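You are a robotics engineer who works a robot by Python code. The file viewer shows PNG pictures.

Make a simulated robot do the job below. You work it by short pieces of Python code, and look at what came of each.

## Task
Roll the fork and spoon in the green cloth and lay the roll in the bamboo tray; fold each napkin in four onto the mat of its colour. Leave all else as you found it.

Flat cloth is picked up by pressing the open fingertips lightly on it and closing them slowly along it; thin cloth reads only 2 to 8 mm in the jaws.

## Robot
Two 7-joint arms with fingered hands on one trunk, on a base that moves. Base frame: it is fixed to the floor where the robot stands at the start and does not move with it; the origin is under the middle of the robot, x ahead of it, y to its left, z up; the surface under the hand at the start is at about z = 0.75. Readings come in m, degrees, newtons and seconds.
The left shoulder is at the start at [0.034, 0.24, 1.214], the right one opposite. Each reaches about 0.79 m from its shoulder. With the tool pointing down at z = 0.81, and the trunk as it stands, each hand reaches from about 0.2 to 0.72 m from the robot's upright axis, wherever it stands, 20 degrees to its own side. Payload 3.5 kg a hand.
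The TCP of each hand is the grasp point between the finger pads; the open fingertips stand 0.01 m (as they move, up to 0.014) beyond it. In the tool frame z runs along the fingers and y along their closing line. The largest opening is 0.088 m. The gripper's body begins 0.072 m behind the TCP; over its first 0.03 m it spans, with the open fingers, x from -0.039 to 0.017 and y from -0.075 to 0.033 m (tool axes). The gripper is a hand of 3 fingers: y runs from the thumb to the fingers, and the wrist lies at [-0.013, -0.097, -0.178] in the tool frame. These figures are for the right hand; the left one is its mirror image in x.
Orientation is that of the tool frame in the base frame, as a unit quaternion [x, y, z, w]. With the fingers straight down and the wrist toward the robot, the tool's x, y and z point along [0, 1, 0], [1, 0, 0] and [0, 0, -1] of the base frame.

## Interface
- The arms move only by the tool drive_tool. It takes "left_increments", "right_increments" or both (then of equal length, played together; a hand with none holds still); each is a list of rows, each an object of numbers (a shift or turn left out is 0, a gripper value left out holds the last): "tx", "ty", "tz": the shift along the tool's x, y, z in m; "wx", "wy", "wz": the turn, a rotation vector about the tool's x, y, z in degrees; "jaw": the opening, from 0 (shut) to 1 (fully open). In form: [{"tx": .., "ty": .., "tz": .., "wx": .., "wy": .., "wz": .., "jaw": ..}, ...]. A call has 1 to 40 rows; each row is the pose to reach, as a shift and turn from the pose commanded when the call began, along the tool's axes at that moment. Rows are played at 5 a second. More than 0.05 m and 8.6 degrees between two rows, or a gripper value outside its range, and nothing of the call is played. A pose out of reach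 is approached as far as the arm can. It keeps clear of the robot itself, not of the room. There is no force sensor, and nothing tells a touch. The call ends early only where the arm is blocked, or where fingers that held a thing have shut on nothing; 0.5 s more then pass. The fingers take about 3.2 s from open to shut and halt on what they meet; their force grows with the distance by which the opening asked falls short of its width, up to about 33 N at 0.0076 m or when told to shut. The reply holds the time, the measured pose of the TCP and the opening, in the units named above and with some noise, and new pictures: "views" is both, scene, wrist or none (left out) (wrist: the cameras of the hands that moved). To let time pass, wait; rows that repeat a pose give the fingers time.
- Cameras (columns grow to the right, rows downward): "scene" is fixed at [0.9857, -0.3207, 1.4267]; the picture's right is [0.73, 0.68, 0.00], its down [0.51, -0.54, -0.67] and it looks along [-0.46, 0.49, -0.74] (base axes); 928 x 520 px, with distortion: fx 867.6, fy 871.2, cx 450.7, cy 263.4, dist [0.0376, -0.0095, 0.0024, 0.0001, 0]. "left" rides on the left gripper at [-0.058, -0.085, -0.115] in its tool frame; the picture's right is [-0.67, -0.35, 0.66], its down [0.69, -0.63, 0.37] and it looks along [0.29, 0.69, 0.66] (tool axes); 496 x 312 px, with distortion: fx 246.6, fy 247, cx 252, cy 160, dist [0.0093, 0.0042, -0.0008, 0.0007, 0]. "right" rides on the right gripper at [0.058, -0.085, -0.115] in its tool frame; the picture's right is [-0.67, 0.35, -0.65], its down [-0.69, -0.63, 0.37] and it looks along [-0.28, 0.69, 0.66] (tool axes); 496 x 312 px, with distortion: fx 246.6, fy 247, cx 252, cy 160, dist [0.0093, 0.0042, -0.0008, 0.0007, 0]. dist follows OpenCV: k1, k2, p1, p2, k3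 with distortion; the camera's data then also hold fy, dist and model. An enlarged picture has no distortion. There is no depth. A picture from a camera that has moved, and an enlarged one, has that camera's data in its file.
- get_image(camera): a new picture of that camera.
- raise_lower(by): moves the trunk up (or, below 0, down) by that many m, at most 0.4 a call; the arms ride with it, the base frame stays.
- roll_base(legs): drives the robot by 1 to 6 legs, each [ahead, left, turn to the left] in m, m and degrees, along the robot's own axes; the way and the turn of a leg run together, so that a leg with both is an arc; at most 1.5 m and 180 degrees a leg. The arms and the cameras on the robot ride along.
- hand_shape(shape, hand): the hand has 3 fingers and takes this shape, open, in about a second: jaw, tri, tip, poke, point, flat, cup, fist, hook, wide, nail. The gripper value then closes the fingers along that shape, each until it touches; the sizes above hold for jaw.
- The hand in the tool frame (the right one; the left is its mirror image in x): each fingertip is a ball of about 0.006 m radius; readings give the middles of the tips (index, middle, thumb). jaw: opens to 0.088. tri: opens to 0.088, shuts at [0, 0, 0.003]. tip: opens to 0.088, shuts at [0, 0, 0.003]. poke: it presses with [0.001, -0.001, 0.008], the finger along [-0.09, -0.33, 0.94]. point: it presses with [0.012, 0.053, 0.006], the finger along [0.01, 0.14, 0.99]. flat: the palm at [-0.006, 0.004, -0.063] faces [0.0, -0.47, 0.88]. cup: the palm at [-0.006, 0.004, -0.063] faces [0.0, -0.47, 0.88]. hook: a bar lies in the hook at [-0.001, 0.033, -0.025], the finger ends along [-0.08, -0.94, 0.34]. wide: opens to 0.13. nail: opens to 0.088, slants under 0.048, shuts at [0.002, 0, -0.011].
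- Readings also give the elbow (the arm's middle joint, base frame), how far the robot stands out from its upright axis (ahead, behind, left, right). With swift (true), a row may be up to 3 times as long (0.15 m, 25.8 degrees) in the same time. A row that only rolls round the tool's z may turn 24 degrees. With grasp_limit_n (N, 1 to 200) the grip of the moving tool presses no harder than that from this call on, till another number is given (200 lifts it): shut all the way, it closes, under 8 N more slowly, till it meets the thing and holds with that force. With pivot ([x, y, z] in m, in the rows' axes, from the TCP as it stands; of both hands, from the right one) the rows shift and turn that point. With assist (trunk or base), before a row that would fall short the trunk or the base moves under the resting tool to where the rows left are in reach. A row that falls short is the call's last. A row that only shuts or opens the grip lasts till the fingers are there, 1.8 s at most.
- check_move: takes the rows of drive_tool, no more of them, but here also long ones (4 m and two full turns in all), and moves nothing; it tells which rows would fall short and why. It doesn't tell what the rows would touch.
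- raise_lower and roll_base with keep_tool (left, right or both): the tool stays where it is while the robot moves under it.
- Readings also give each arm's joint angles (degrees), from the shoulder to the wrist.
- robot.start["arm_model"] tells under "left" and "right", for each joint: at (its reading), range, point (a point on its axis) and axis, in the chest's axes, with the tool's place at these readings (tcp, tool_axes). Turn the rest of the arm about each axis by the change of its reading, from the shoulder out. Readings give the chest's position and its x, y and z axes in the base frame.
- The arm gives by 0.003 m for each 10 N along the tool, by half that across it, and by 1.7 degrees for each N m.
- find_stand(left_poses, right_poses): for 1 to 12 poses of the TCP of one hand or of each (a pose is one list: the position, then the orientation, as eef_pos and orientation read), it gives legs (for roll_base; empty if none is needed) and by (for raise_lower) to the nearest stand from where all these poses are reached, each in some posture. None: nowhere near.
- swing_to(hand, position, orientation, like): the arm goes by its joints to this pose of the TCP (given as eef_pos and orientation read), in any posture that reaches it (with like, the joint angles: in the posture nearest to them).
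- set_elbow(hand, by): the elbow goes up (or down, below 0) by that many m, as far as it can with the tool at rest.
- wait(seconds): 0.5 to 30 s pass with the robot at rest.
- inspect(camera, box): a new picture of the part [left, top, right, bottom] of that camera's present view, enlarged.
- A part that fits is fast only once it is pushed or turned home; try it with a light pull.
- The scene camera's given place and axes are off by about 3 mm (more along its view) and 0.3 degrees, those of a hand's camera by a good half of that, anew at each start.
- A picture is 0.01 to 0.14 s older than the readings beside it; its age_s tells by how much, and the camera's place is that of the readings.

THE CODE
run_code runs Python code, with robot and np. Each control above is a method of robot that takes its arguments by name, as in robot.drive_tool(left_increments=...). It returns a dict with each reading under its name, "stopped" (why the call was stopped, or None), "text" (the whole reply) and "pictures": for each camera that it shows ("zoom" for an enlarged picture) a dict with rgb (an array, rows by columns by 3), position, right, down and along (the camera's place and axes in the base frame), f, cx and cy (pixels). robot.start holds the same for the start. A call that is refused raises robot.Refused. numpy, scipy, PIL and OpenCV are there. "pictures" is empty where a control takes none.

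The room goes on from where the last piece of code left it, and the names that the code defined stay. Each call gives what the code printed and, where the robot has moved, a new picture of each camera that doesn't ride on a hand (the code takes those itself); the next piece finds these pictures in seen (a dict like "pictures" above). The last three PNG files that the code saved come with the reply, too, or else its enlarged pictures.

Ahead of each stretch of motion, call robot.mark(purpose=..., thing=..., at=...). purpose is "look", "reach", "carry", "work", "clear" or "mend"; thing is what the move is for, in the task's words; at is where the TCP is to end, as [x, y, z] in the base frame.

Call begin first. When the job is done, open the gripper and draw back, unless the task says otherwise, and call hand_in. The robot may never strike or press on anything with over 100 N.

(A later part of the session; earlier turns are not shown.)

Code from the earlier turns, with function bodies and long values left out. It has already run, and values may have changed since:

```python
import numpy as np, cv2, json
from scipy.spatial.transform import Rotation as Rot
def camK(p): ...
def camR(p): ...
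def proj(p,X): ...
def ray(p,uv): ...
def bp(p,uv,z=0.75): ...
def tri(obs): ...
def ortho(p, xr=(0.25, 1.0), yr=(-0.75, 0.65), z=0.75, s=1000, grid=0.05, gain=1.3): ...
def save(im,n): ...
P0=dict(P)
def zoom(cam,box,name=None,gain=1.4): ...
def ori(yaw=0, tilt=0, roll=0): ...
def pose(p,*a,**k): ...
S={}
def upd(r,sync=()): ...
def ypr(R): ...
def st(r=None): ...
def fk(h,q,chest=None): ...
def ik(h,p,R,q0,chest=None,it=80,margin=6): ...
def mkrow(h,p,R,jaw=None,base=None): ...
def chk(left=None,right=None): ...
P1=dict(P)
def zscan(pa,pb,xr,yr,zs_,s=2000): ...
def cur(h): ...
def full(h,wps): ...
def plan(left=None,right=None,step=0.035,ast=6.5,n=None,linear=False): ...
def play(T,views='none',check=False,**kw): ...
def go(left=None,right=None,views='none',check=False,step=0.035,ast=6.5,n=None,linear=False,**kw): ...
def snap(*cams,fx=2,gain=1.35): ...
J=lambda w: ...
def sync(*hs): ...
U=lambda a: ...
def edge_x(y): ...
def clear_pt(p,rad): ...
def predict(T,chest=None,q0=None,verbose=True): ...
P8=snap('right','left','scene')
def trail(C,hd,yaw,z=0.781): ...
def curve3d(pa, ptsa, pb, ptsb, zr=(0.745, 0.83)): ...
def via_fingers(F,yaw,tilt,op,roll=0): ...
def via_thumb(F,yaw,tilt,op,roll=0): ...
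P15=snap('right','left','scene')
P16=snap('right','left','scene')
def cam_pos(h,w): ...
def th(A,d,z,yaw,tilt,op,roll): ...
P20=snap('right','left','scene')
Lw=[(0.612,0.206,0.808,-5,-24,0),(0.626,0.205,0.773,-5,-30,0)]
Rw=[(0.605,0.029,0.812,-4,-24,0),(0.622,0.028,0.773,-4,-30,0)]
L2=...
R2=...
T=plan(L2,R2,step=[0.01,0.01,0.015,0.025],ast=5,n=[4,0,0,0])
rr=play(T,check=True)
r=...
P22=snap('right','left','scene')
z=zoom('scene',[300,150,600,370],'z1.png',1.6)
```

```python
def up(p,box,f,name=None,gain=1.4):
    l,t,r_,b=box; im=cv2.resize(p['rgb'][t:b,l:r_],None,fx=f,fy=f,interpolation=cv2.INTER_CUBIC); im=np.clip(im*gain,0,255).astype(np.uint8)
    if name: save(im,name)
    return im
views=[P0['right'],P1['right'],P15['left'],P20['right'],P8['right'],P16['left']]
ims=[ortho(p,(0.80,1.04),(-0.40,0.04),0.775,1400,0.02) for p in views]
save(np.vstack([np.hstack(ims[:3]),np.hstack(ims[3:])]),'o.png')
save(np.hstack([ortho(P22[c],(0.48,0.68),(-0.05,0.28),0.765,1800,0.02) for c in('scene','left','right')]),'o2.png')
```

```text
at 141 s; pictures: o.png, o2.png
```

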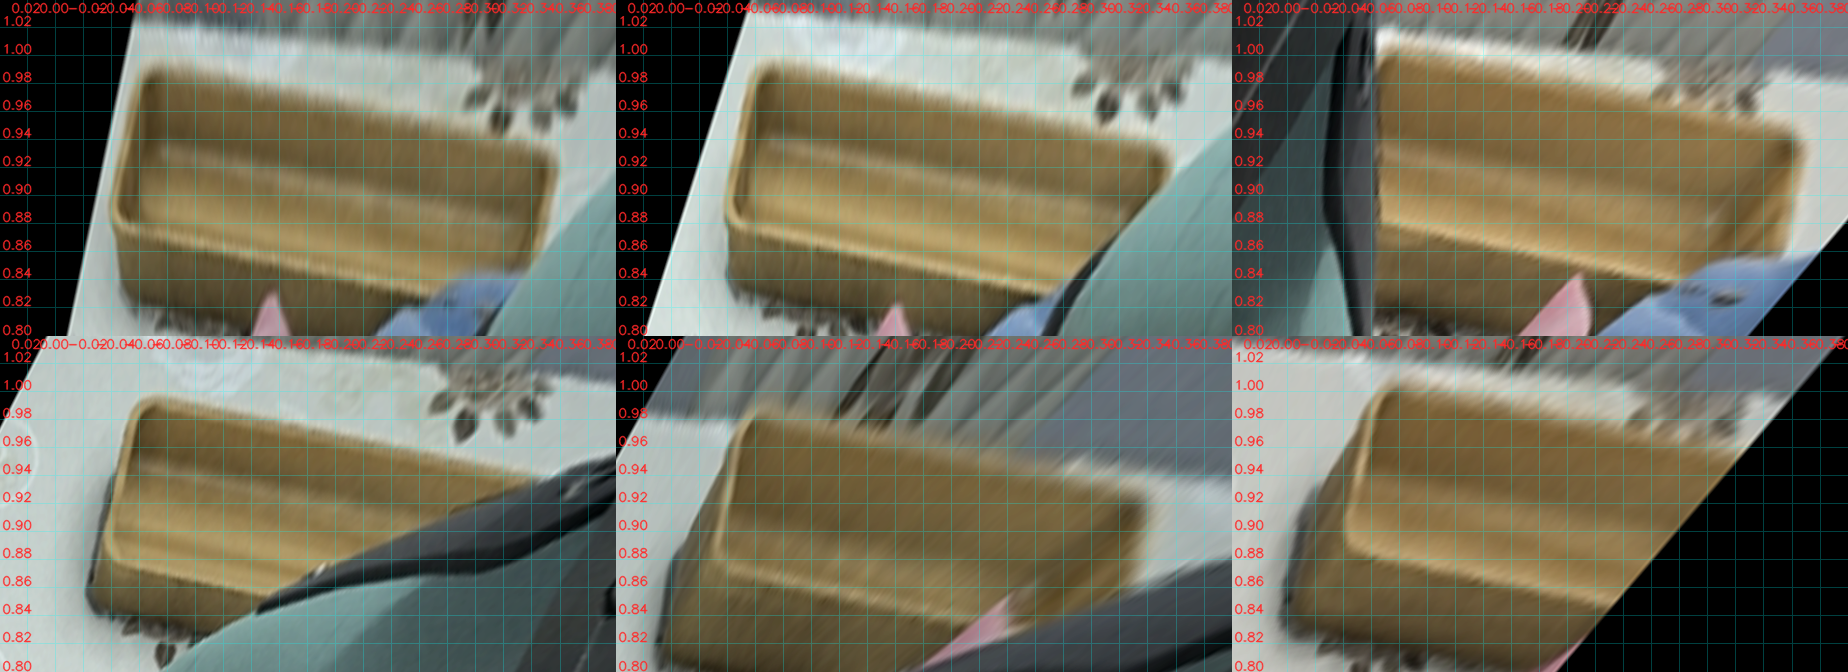

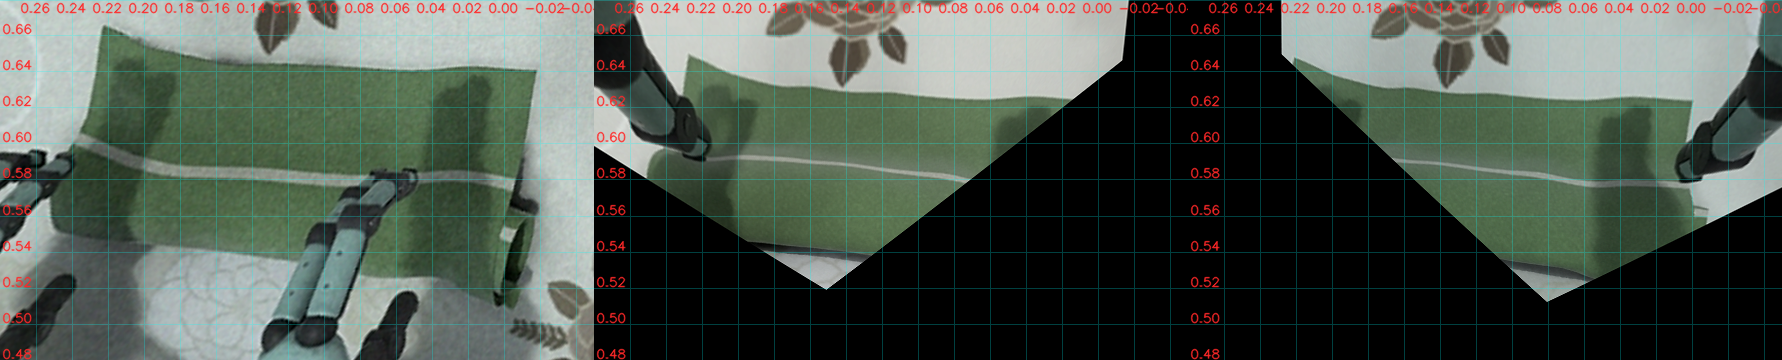

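```python
print(S['chest axes'],S['stands out'])
def tp(c,s,hd=-12.5): return np.array(c)+s*U(hd+90)
for cx in(0.895,0.88):
  for t in(15,30,40):
    for yo in(0,15):
        c=[cx,-0.195]
        r=robot.find_stand(left_poses=[pose([*tp(c,0.08),0.785],-12.5-yo,t)],right_poses=[pose([*tp(c,-0.08),0.785],-12.5+yo,t)])
        r1=robot.find_stand(left_poses=[pose([*tp(c,0.08),0.785],-12.5-yo,t)]); r2=robot.find_stand(right_poses=[pose([*tp(c,-0.08),0.785],-12.5+yo,t)])
        print(cx,t,yo,r['text'].replace('\n',' '),'| L',r1['text'].replace('\n',' '),'| R',r2['text'].replace('\n',' '))
```

```text
[[0.9897, -0.1024, -0.0999], [0.1029, 0.9947, -0.0003], [0.0994, -0.01, 0.995]] [0.56, 0.26, 0.39, 0.36]
0.895 15 0 legs: None by: None | L legs: [[0.0, 0.0, -60.0]] by: -0.2 | R legs: [[0.0, 0.0, 30.0]] by: -0.2
0.895 15 15 legs: None by: None | L legs: [[0.0, 0.0, -60.0]] by: -0.2 | R legs: [[0.0, -0.075, 0.0], [0.0, 0.0, 30.0]] by: -0.2
0.895 30 0 legs: [[0.0, -0.225, 0.0]] by: -0.2 | L legs: [[0.0, -0.075, 0.0], [0.0, 0.0, -30.0]] by: -0.2 | R legs: [[0.0, 0.0, 15.0]] by: -0.2
0.895 30 15 legs: None by: None | L legs: [[0.0, -0.075, 0.0], [0.0, 0.0, -30.0]] by: -0.2 | R legs: [[0.0, 0.0, 15.0]] by: -0.2
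0.895 40 0 legs: [[0.0, -0.225, 0.0]] by: -0.2 | L legs: [[0.0, -0.075, 0.0], [0.0, 0.0, -30.0]] by: -0.2 | R legs: [[0.0, 0.0, 15.0]] by: -0.2
0.895 40 15 legs: [[0.0, -0.225, 0.0]] by: -0.2 | L legs: [[0.0, -0.075, 0.0], [0.0, 0.0, -30.0]] by: -0.2 | R legs: [[0.0, 0.0, 15.0]] by: -0.2
0.88 15 0 legs: None by: None | L legs: [[0.0, -0.15, 0.0], [0.0, 0.0, -30.0]] by: -0.2 | R legs: [[0.0, 0.0, 15.0]] by: -0.2
0.88 15 15 legs: None by: None | L legs: [[0.0, -0.15, 0.0], [0.0, 0.0, -30.0]] by: -0.2 | R legs: [[0.0, 0.0, 30.0]] by: -0.2
0.88 30 0 legs: [[0.0, -0.15, 0.0]] by: -0.2 | L legs: [[0.0, -0.075, 0.0], [0.0, 0.0, -30.0]] by: -0.2 | R legs: [[0.0, 0.0, 15.0]] by: -0.2
0.88 30 15 legs: [[0.0, -0.225, 0.0]] by: -0.2 | L legs: [[0.0, -0.075, 0.0], [0.0, 0.0, -30.0]] by: -0.2 | R legs: [[0.0, 0.0, 15.0]] by: -0.2
0.88 40 0 legs: [[0.0, -0.15, 0.0]] by: -0.2 | L legs: [[0.0, 0.0, -30.0]] by: -0.2 | R legs: [[0.0, 0.0, 15.0]] by: -0.2
0.88 40 15 legs: [[0.0, -0.15, 0.0]] by: -0.2 | L legs: [[0.0, 0.0, -30.0]] by: -0.2 | R legs: [[0.0, 0.0, 15.0]] by: -0.2
at 141 s; pictures: scene
```

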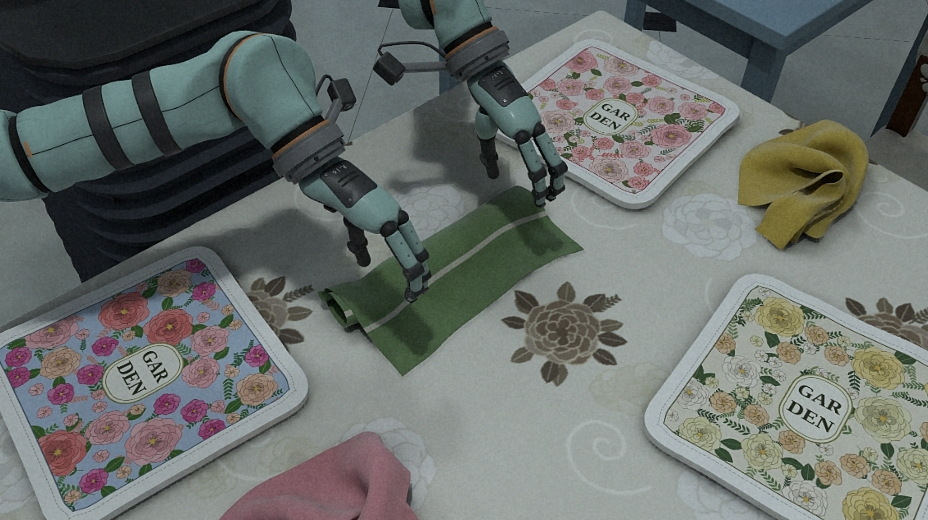

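```python
def in_tool(h,p,uv,x0=0.0,rd=None):
    rd=rd or S; o=np.array(rd[h+'_eef_pos']); R=Rot.from_quat(rd[h+'_orientation'])
    v=R.inv().apply(ray(p,uv)[0]); c=R.inv().apply(np.array(p['position'])-o); return c+v*(x0-c[0])/v[0]
for n_,uv,x0 in [('thumb tip',(258,260),0),('thumb IP',(234,229),-0.007),('thumb MP',(232,180),-0.005),('mid DIP',(365,340),-0.016),('mid PIP',(362,295),-0.016),('mid MCP',(318,186),-0.012),('wrist ring',(95,30),-0.013)]:
    print(n_,in_tool('right',z,uv,x0))
hd=-6
cL=np.array([0.568,0.178]); cR=np.array([0.550,0.043])
o=J(0.066)
Lw=[(*cL,0.79,hd-8,2,-6,o),(*cL,0.7603)]; Rw=[(*cR,0.79,hd+8,2,6,o),(*cR,0.7603)]
T=plan(Lw,Rw,step=[0.02,0.01]); predict(T); rr=play(T,check=True)
print(min(np.linalg.norm(cam_pos('left',a)-cam_pos('right',b)) for a,b in zip(T['left'],T['right'])))
```

```text
thumb tip [ 0.     -0.0441  0.0044]
thumb IP [-0.007  -0.0437 -0.0166]
thumb MP [-0.005  -0.0385 -0.0419]
mid DIP [-0.016   0.038  -0.0062]
mid PIP [-0.016   0.043  -0.0306]
mid MCP [-0.012   0.0269 -0.0711]
wrist ring [-0.013  -0.0908 -0.0975]
left min clear 0.116 row 5 elb [0.245 0.403 0.909] ikerr 0.0002 elbow angle 101..109 qend [ 16.  21. -26. 101.  32. -74.  50.] elb end [0.245 0.403 0.909]
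right min clear 0.127 row 5 elb [ 0.284 -0.227  0.948] ikerr 0.0002 elbow angle 91..97 qend [ 39.  19. -57.  91.  28. -79.  87.] elb end [ 0.284 -0.227  0.948]
every row is in reach | rows 6
0.06744021222094689
at 141 s; pictures: scene
```

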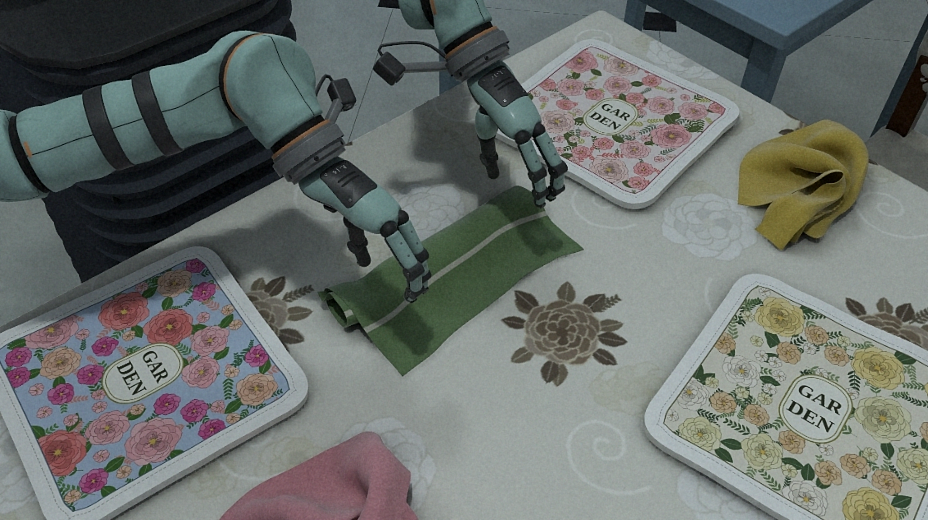

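```python
robot.mark(purpose='reach',thing='roll',at=[0.568,0.178,0.7615])
Lw=[(*cL,0.79,hd-8,1,-6,o),(*cL,0.7615)]; Rw=[(*cR,0.79,hd+8,1,6,o),(*cR,0.7615)]
r=go(Lw,Rw,step=[0.02,0.01]); st(r)
r=go([(None,)*6+(J(0.024),)],[(None,)*6+(J(0.014),)],n=[12],linear=True,grasp_limit_n=8); st(r); print(S['left_fingertips'],S['right_fingertips'])
P23=snap('right','left','scene'); z=zoom('scene',[300,150,600,370],'z1.png',1.6)
```

```text
left [0.5681 0.1779 0.7608] ytr [-13.9   1.4  -5.9] w 0.0646 err mm [ 0.1 -0.1 -0.7] elb [0.245, 0.401, 0.909] q [16.0, 21.1, -25.2, 101.6, 32.7, -75.1, 49.5]
right [0.5494 0.0432 0.7614] ytr [2.3 1.1 5.7] w 0.0646 err mm [-0.6  0.2 -0.1] elb [0.285, -0.227, 0.95] q [38.9, 18.7, -57.2, 91.3, 29.6, -80.2, 86.9]
t 142.6 base [0.0825, 0.084, -5.8] chest [0.087, 0.0851, 1.1879] trunk [-0.264, 0.191]
left [0.5681 0.1774 0.762 ] ytr [-13.9   1.6  -6. ] w 0.0234 err mm [ 0.1 -0.6  0.5] elb [0.245, 0.401, 0.909] q [16.1, 21.0, -25.1, 101.7, 32.6, -75.1, 49.6]
right [0.5494 0.0433 0.7635] ytr [2.3 1.3 5.8] w 0.025 err mm [-0.6  0.3  2. ] elb [0.285, -0.227, 0.95] q [38.9, 18.7, -57.1, 91.6, 29.6, -80.5, 87.0]
t 146.1 base [0.0825, 0.084, -5.8] chest [0.0864, 0.0849, 1.188] trunk [-0.264, 0.191]
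[[-0.0056, 0.0183, 0.0028], [0.0094, 0.0167, 0.0027], [-0.0013, -0.0158, 0.0016]] [[0.0053, 0.0185, 0.0027], [-0.0089, 0.0191, 0.0028], [0.0008, -0.0134, 0.0016]]
at 146 s; pictures: scene, right.png, left.png, z1.png
```

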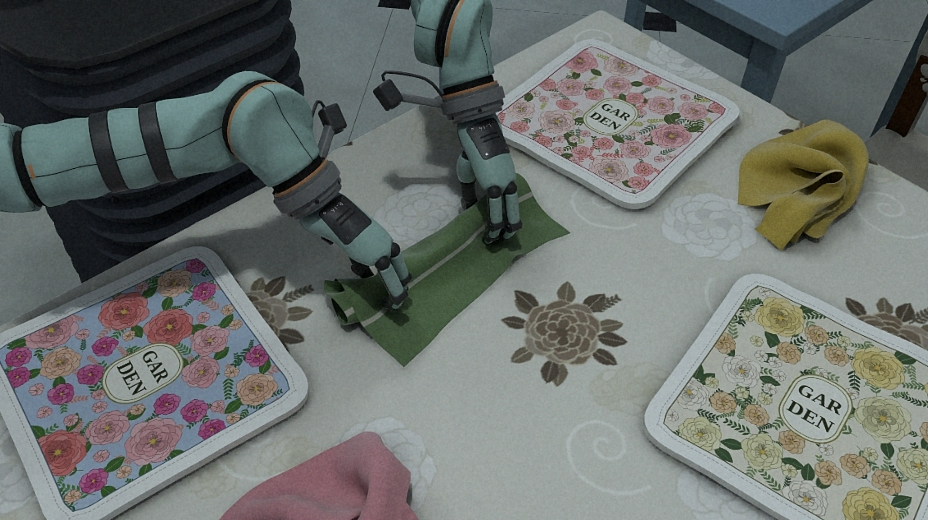

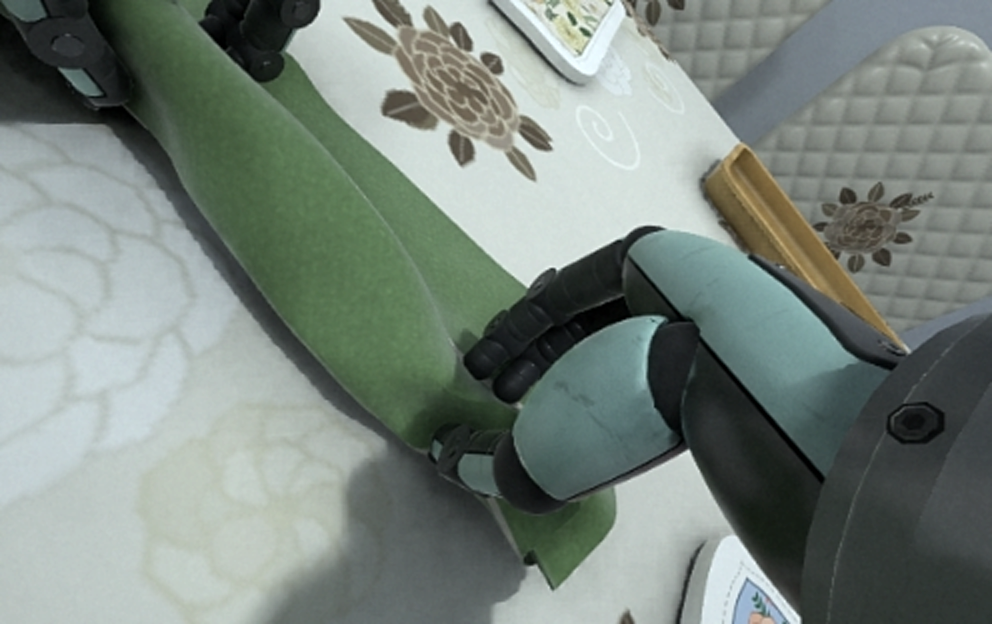

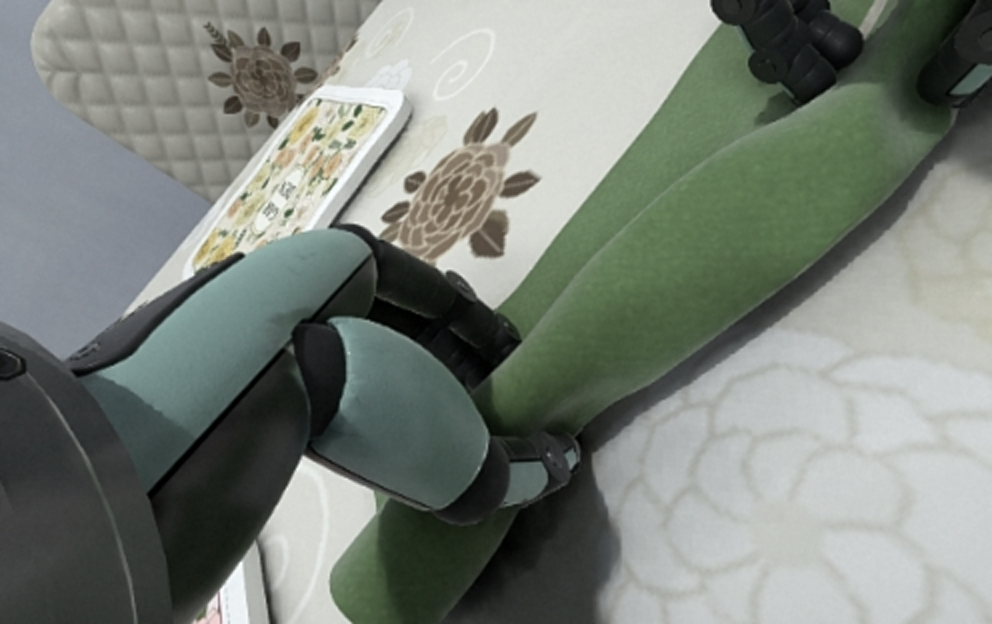

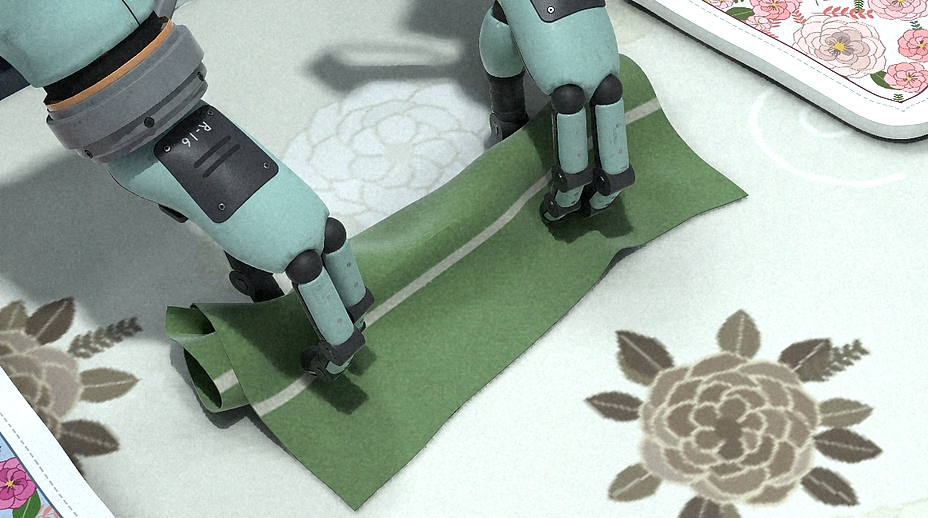

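```python
robot.mark(purpose='mend',thing='roll',at=[0.551,0.068,0.7605])
r=go(right=[(0.550,0.043,0.7625,2,1,6,J(0.042)),(0.552,0.068,0.7612,3,0.5,12,J(0.044))],n=[4,4]); st(r)
r=go(right=[(0.552,0.068,0.7606,3,0.5,12,J(0.010))],n=[8],linear=True); st(r); print(S['right_fingertips'])
print(np.linalg.norm(cam_pos('left',cur('left'))-cam_pos('right',cur('right'))))
P23=snap('right','left','scene'); z=zoom('scene',[300,150,600,370],'z1.png',1.6)
```

```text
left [0.5684 0.1778 0.7621] ytr [-13.9   1.5  -5.9] w 0.021 err mm [ 0.4 -0.2  0.6] elb [0.245, 0.401, 0.909] q [16.1, 21.1, -25.1, 101.8, 32.7, -75.1, 49.6]
right [0.5514 0.0684 0.7622] ytr [ 3.1  0.4 11.8] w 0.0429 err mm [-0.6  0.4  1. ] elb [0.287, -0.219, 0.9489] q [39.3, 17.1, -56.7, 89.0, 30.4, -73.8, 85.6]
t 149.3 base [0.0825, 0.084, -5.8] chest [0.0867, 0.085, 1.188] trunk [-0.264, 0.191]
left [0.5679 0.1778 0.7621] ytr [-13.9   1.6  -6. ] w 0.0209 err mm [-0.1 -0.2  0.6] elb [0.245, 0.401, 0.909] q [16.1, 21.0, -25.1, 101.7, 32.7, -75.1, 49.6]
right [0.5516 0.0686 0.7633] ytr [ 3.2  0.7 11.8] w 0.0248 err mm [-0.4  0.6  2.7] elb [0.287, -0.219, 0.9489] q [39.3, 17.1, -56.6, 89.0, 30.3, -73.7, 85.7]
t 151.4 base [0.0825, 0.084, -5.8] chest [0.086, 0.0853, 1.188] trunk [-0.264, 0.191]
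[[0.0043, 0.018, 0.0028], [-0.0091, 0.0181, 0.0028], [0.0028, -0.0171, 0.0023]]
0.05885439753682277
at 151 s; pictures: scene, right.png, left.png, z1.png
```

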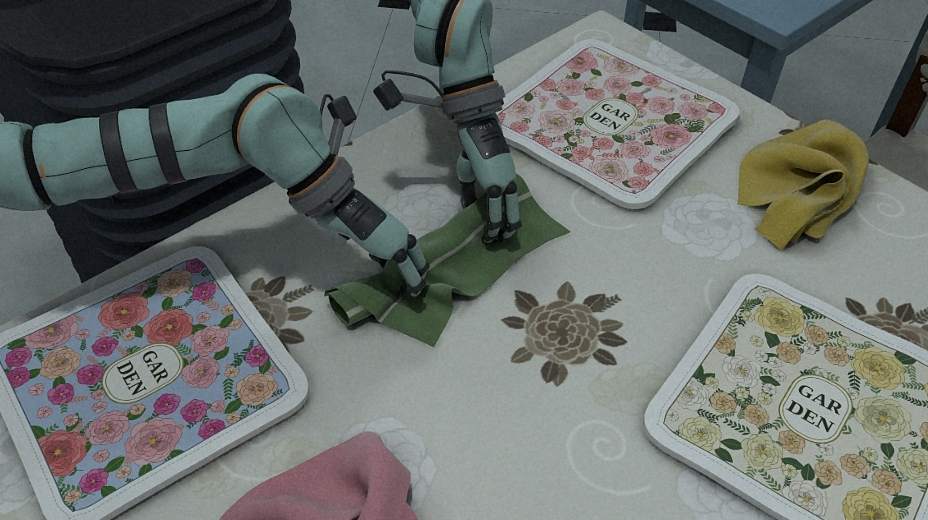

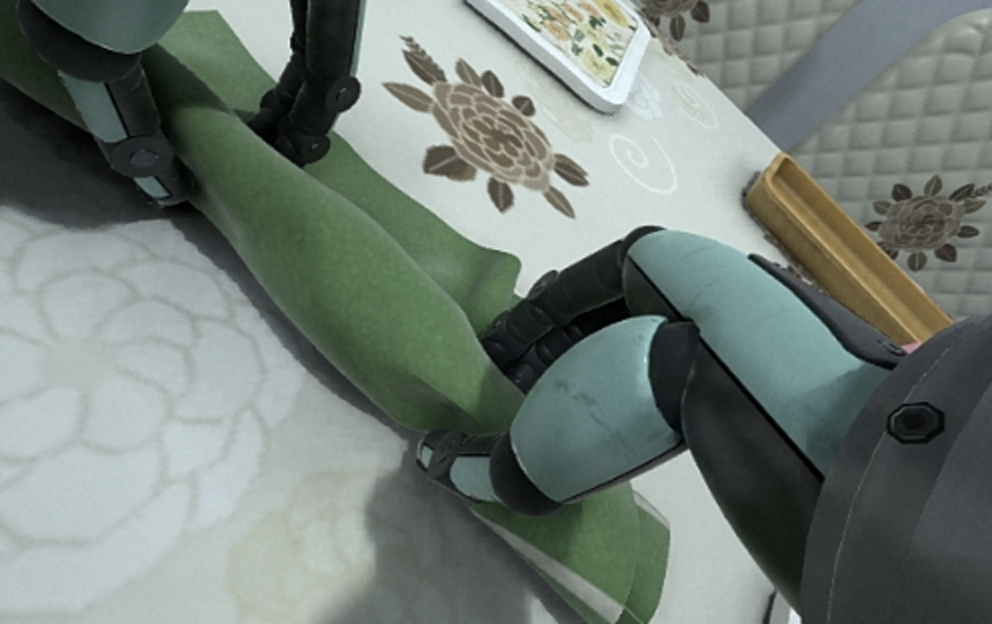

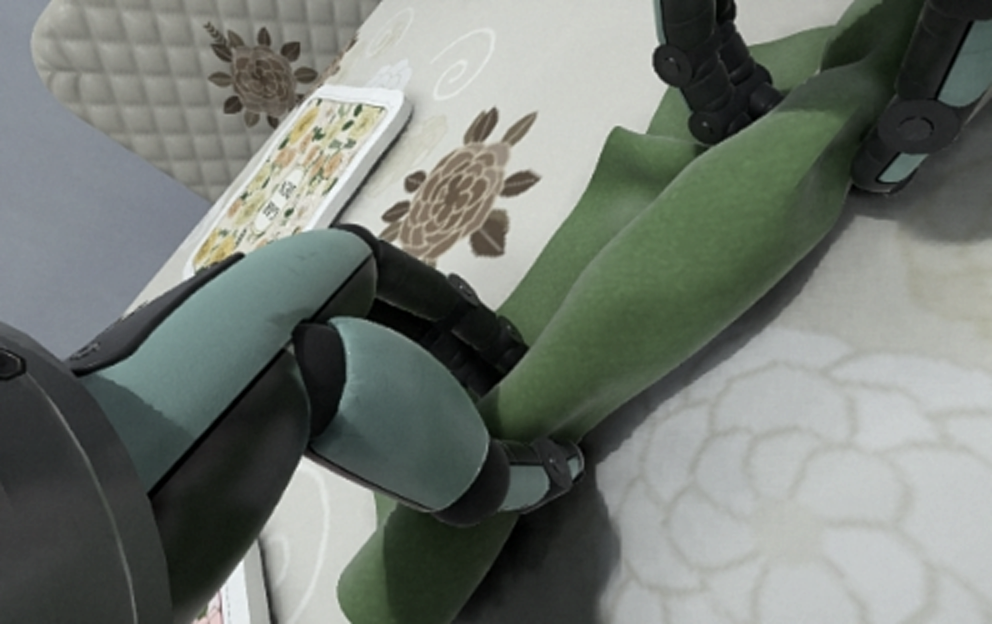

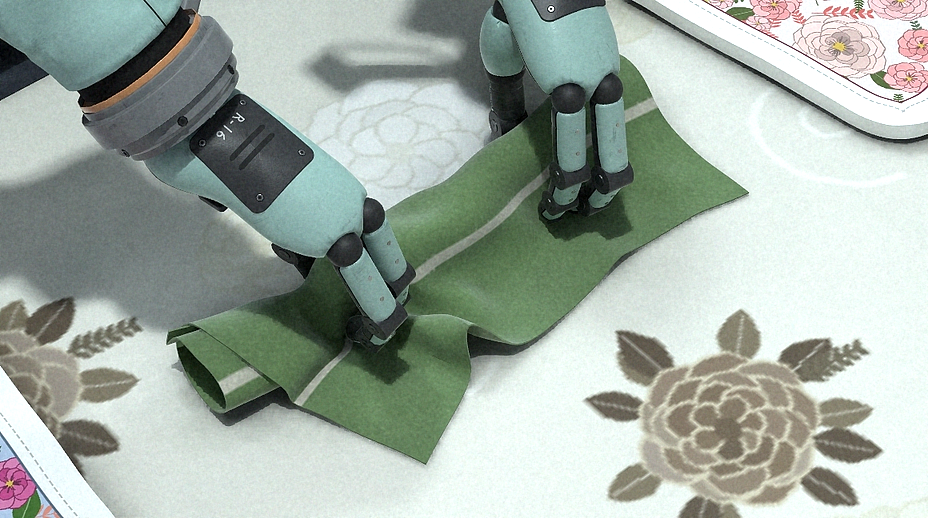

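```python
robot.mark(purpose='mend',thing='roll',at=[0.55,0.047,0.7605])
r=go(right=[(0.553,0.068,0.7606,3,0.5,12,J(0.038)),(0.551,0.046,0.7604,2,0.8,8,J(0.040))],n=[3,4]); st(r)
r=go(right=[(0.551,0.046,0.7604,2,0.8,8,J(0.008))],n=[8],linear=True,grasp_limit_n=10); st(r); print(S['right_fingertips'])
robot.mark(purpose='carry',thing='roll',at=[0.905,-0.2,0.77])
r=go([(0.568,0.178,0.787)],[(0.551,0.046,0.787)],step=0.006); st(r)
P23=snap('right','left','scene'); z=zoom('scene',[300,150,600,370],'z1.png',1.6)
```

```text
left [0.5683 0.1777 0.7619] ytr [-13.9   1.6  -6. ] w 0.0209 err mm [ 0.3 -0.3  0.4] elb [0.245, 0.401, 0.909] q [16.1, 21.0, -25.1, 101.7, 32.7, -75.1, 49.6]
right [0.5508 0.0471 0.762 ] ytr [2.1 0.9 7.8] w 0.0403 err mm [-0.2  1.1  1.6] elb [0.283, -0.227, 0.948] q [38.4, 18.5, -56.2, 91.0, 29.7, -77.9, 86.1]
t 154.0 base [0.0825, 0.084, -5.8] chest [0.0866, 0.0853, 1.1879] trunk [-0.264, 0.191]
left [0.5681 0.1777 0.7619] ytr [-13.9   1.5  -5.9] w 0.0208 err mm [ 0.1 -0.3  0.4] elb [0.245, 0.401, 0.909] q [16.1, 21.0, -25.1, 101.7, 32.7, -75.1, 49.6]
right [0.551  0.0462 0.7632] ytr [2.  0.9 8. ] w 0.0216 err mm [0.  0.2 2.8] elb [0.283, -0.227, 0.948] q [38.4, 18.6, -56.0, 91.1, 29.8, -78.1, 86.2]
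t 156.3 base [0.0825, 0.084, -5.8] chest [0.0863, 0.085, 1.188] trunk [-0.264, 0.191]
[[0.0059, 0.0147, 0.0034], [-0.0089, 0.0159, 0.0012], [0.0002, -0.0148, 0.0023]]
left [0.568  0.1784 0.7867] ytr [-13.9   1.4  -5.9] w 0.0202 err mm [ 0.   0.4 -0.3] elb [0.249, 0.402, 0.911] q [16.7, 21.2, -23.6, 105.7, 35.7, -81.0, 51.1]
right [0.5502 0.0462 0.7876] ytr [2.1 0.8 7.9] w 0.0116 err mm [-0.8  0.2  0.6] elb [0.287, -0.231, 0.953] q [39.3, 19.4, -54.7, 95.3, 33.4, -83.4, 87.3]
t 158.0 base [0.0825, 0.084, -5.8] chest [0.0869, 0.085, 1.1884] trunk [-0.264, 0.191]
at 158 s; pictures: scene, right.png, left.png, z1.png
```

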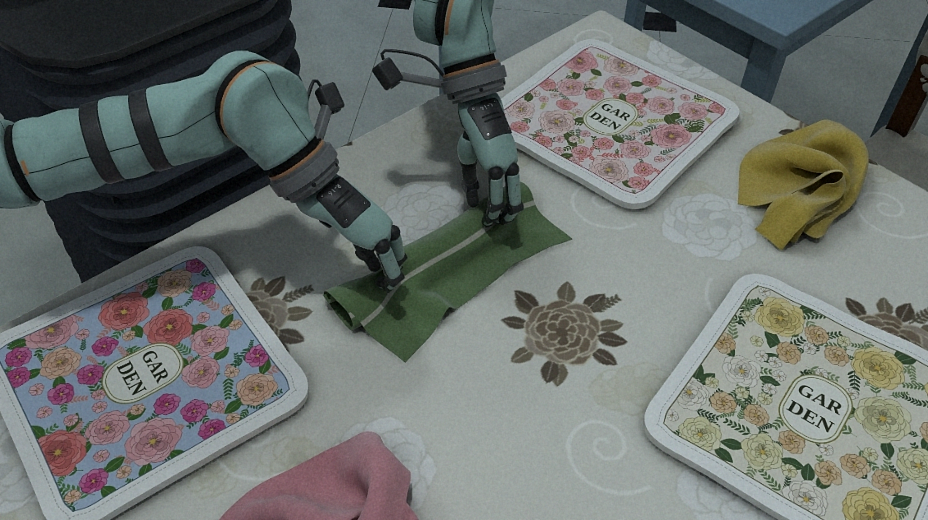

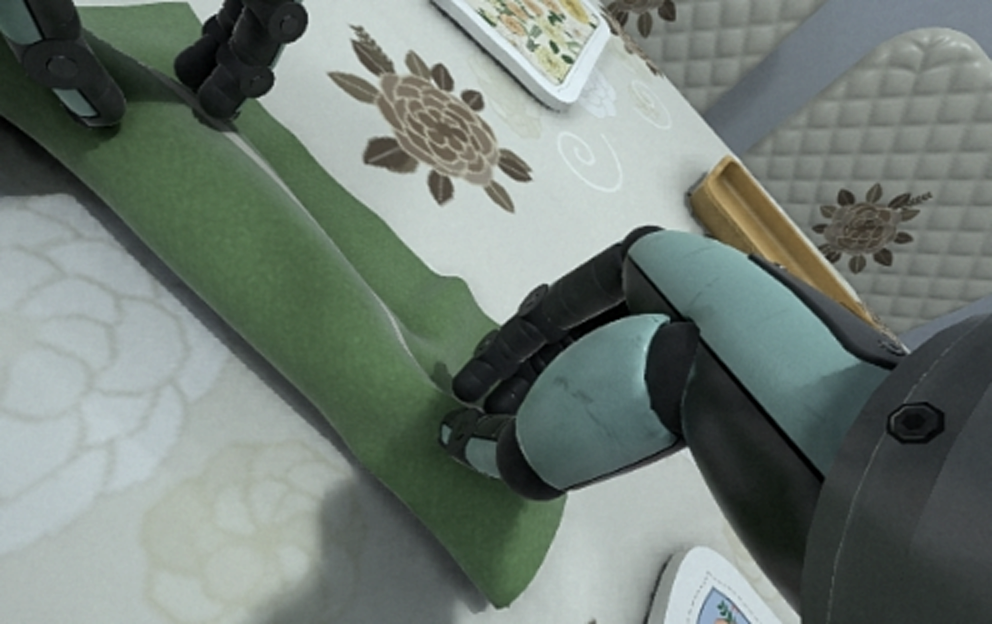

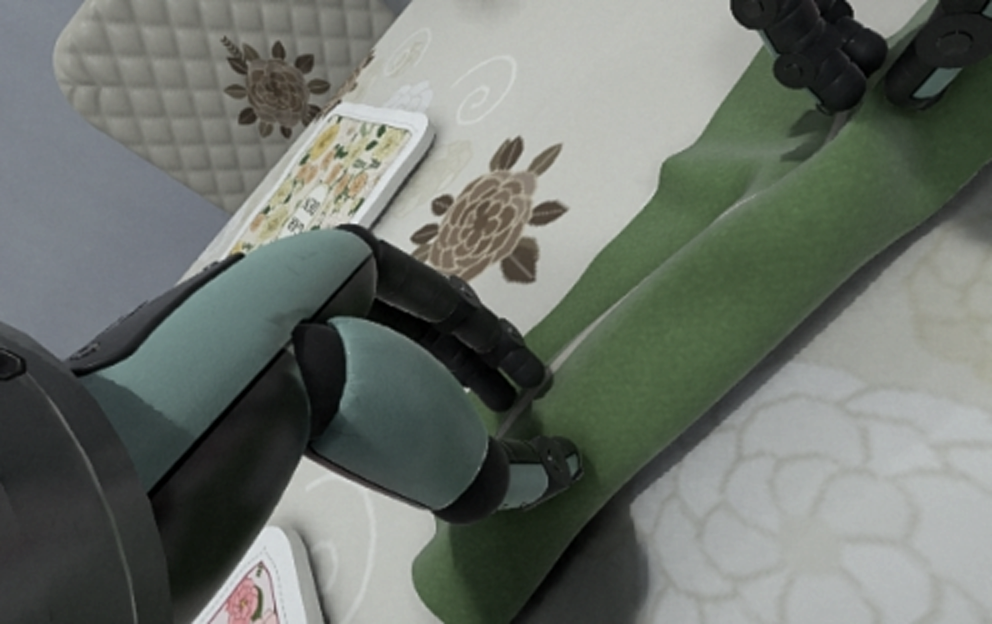

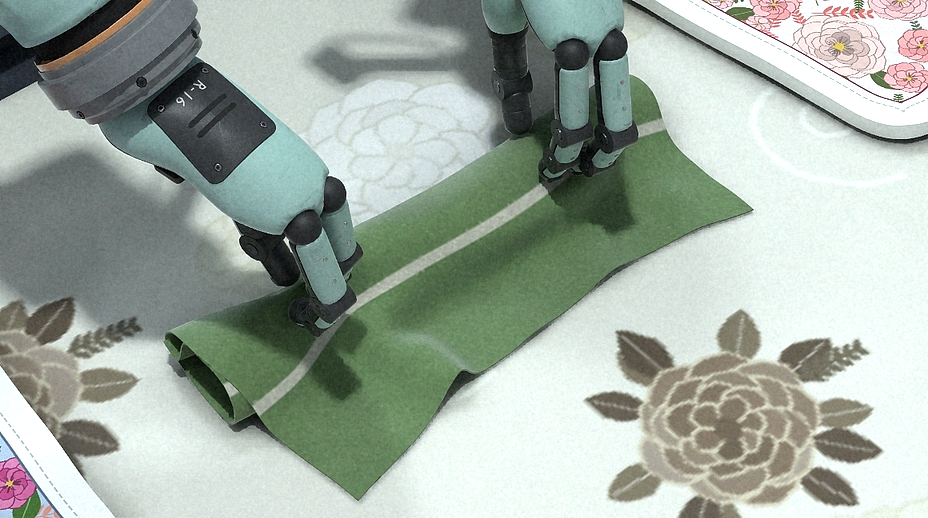

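```python
robot.mark(purpose='mend',thing='roll',at=[0.568,0.176,0.7605])
o=J(0.052)
r=go([(0.568,0.176,0.787,-14,1,-6,o),(0.568,0.176,0.7605)],[(0.552,0.058,0.787,3,1,9,o),(0.552,0.058,0.7608)],n=[7,4]); st(r)
r=go([(None,)*6+(0,)],[(None,)*6+(0,)],n=[12],linear=True,grasp_limit_n=15); st(r); print(S['left_fingertips'],S['right_fingertips'])
P23=snap('right','left','scene'); z=zoom('scene',[300,150,600,370],'z1.png',1.6)
```

```text
left [0.5675 0.1762 0.7608] ytr [-13.9   1.4  -5.9] w 0.0536 err mm [-0.5  0.2  0.3] elb [0.244, 0.4, 0.909] q [16.0, 20.7, -25.2, 101.5, 32.3, -75.0, 49.4]
right [0.5512 0.059  0.7616] ytr [3.2 1.3 8.8] w 0.0498 err mm [-0.8  1.   0.8] elb [0.285, -0.22, 0.949] q [38.8, 17.3, -56.7, 89.7, 29.0, -76.3, 85.7]
t 161.1 base [0.0825, 0.084, -5.8] chest [0.0864, 0.0851, 1.1884] trunk [-0.264, 0.191]
left [0.568  0.1759 0.7625] ytr [-13.9   1.9  -6. ] w 0.0181 err mm [ 0.  -0.1  2. ] elb [0.244, 0.4, 0.909] q [16.0, 20.7, -25.1, 101.5, 32.0, -74.6, 49.4]
right [0.5516 0.0581 0.7652] ytr [3.1 1.3 9. ] w 0.0217 err mm [-0.4  0.1  4.4] elb [0.286, -0.221, 0.949] q [39.0, 17.5, -56.4, 90.0, 29.6, -76.6, 85.6]
t 165.6 base [0.0825, 0.084, -5.8] chest [0.0849, 0.0848, 1.1884] trunk [-0.264, 0.191]
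[[-0.0053, 0.0159, 0.0029], [0.0098, 0.0147, 0.0038], [-0.0015, -0.0148, 0.0031]] [[0.0046, 0.0184, 0.0027], [-0.0094, 0.0173, 0.003], [0.0014, -0.0137, 0.0017]]
at 166 s; pictures: scene, right.png, left.png, z1.png
```

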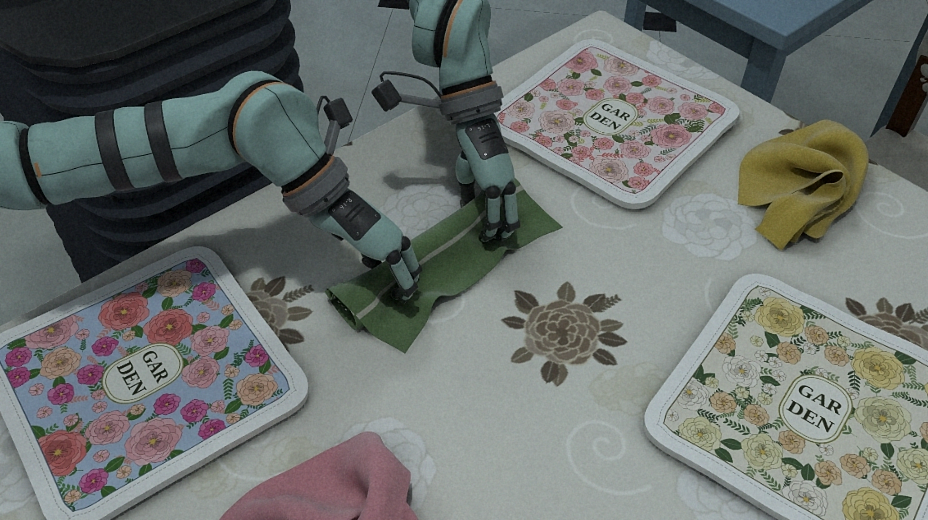

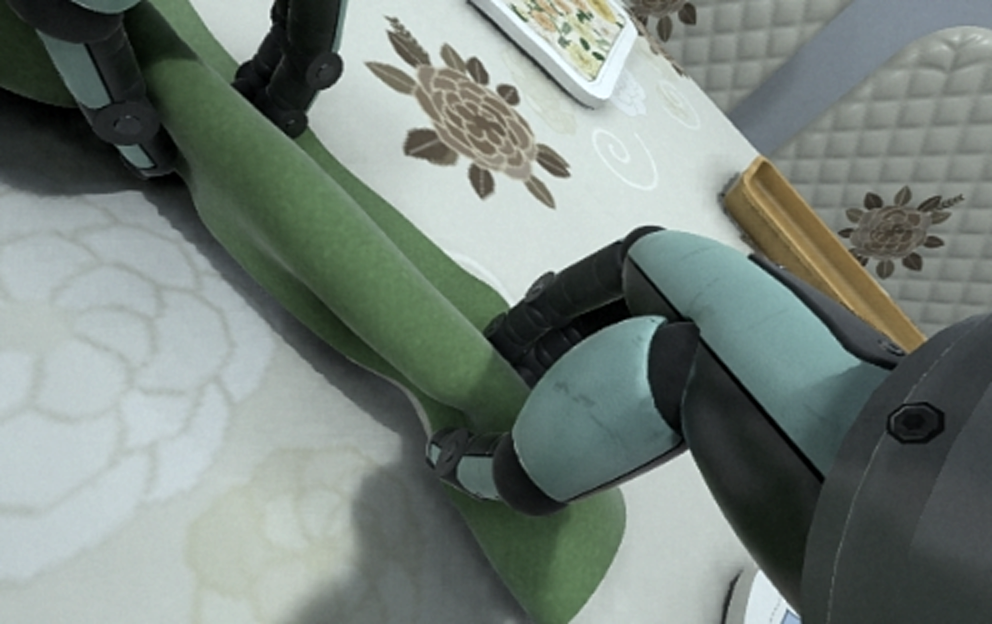

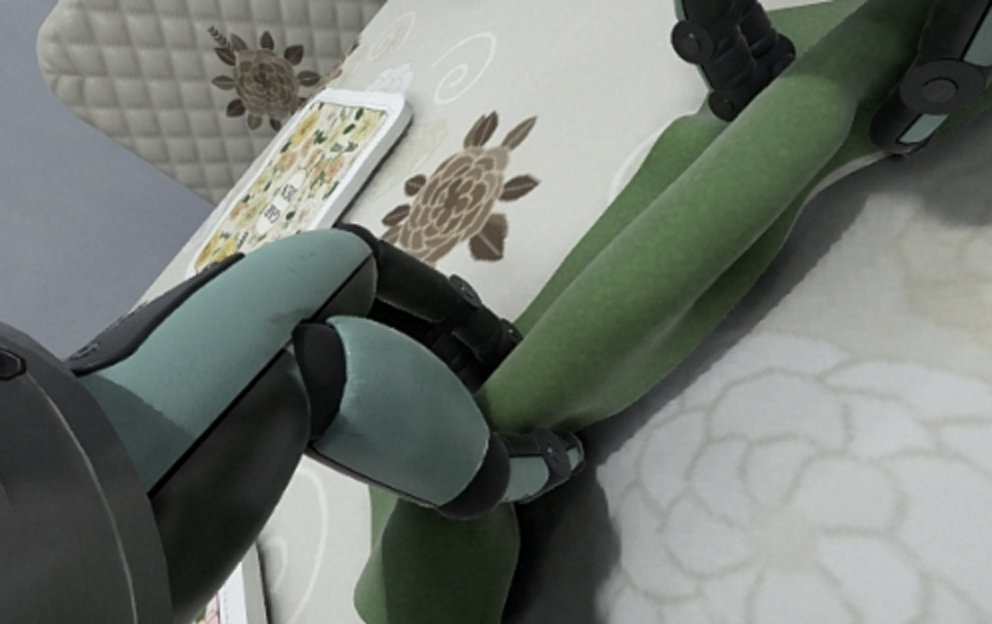

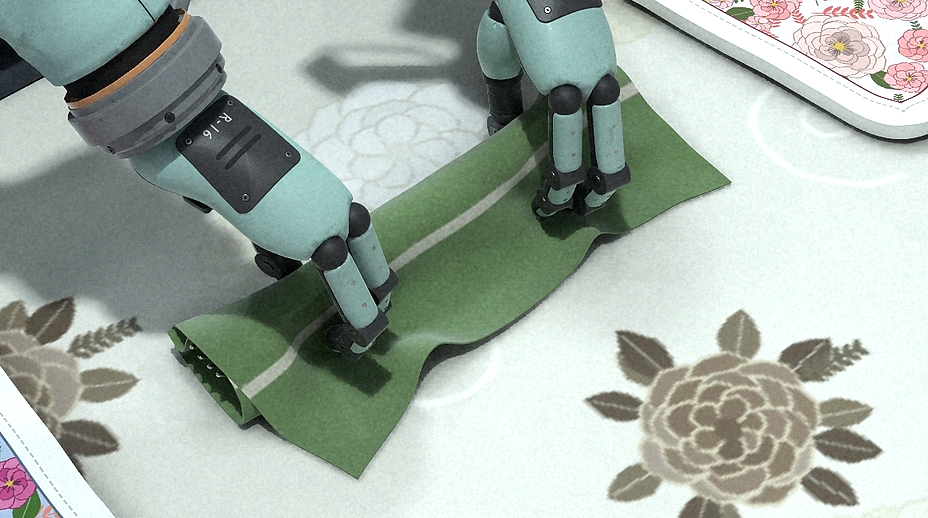

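```python
robot.mark(purpose='carry',thing='roll',at=[0.905,-0.2,0.77])
r=go([(0.568,0.176,0.766)],[(0.552,0.058,0.769)],n=[7]); st(r)
P23=snap('right','left','scene'); z=zoom('scene',[300,150,600,370],'z1.png',1.6)
```

```text
left [0.5679 0.1758 0.7658] ytr [-13.9   1.7  -5.8] w 0.0163 err mm [-0.1 -0.2 -0.2] elb [0.244, 0.4, 0.908] q [16.0, 20.7, -24.9, 102.5, 32.6, -76.0, 49.7]
right [0.5516 0.0584 0.7694] ytr [3.1 1.2 8.7] w 0.0146 err mm [-0.4  0.4  0.4] elb [0.288, -0.223, 0.951] q [39.6, 18.0, -56.8, 91.2, 30.5, -77.9, 86.6]
t 167.7 base [0.0825, 0.084, -5.8] chest [0.087, 0.085, 1.1879] trunk [-0.264, 0.191]
at 170 s; pictures: scene, right.png, left.png, z1.png
```

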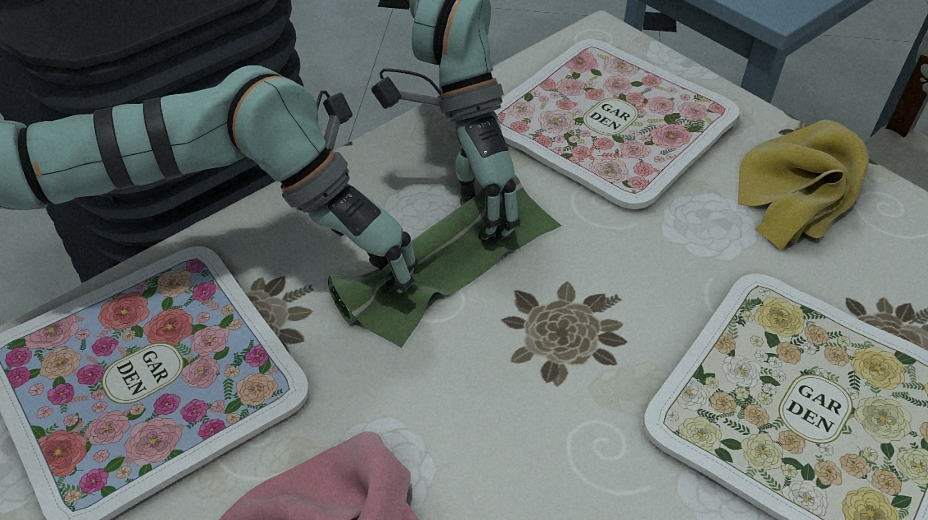

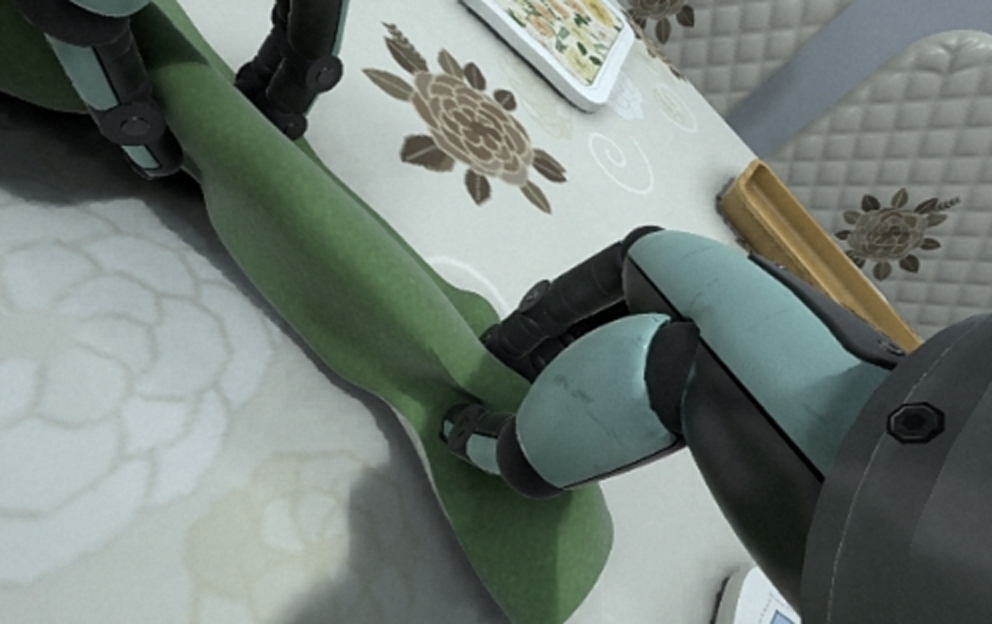

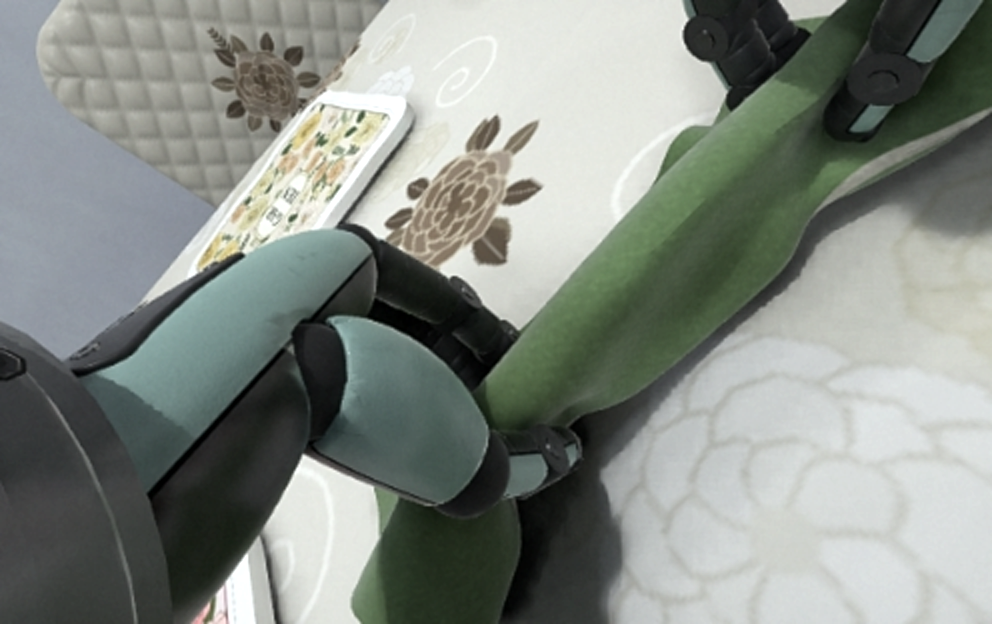

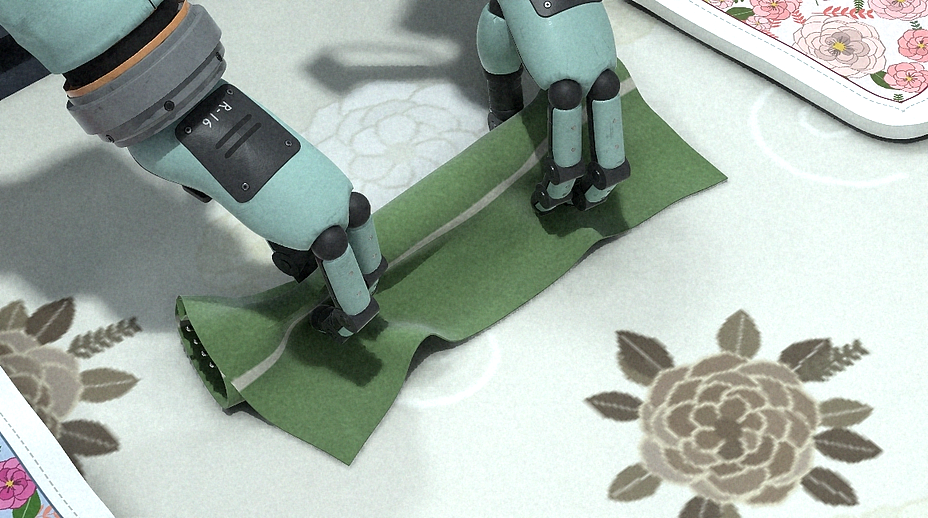

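```python
r=go([(0.568,0.176,0.795)],[(0.552,0.058,0.799)],step=0.005); st(r)
P23=snap('right','left','scene'); z=zoom('scene',[300,130,600,350],'z1.png',1.6)
```

```text
left [0.568  0.1754 0.7947] ytr [-13.9   1.4  -5.9] w 0.0103 err mm [ 0.  -0.6 -0.3] elb [0.25, 0.398, 0.91] q [17.1, 20.5, -23.1, 106.8, 36.4, -83.3, 51.7]
right [0.5513 0.0587 0.7987] ytr [3.2 1.2 8.7] w 0.0041 err mm [-0.7  0.7 -0.3] elb [0.292, -0.225, 0.954] q [40.1, 18.3, -54.2, 95.8, 34.3, -84.3, 87.0]
t 171.2 base [0.0825, 0.084, -5.8] chest [0.0872, 0.085, 1.1879] trunk [-0.264, 0.191]
at 172 s; pictures: scene, right.png, left.png, z1.png
```

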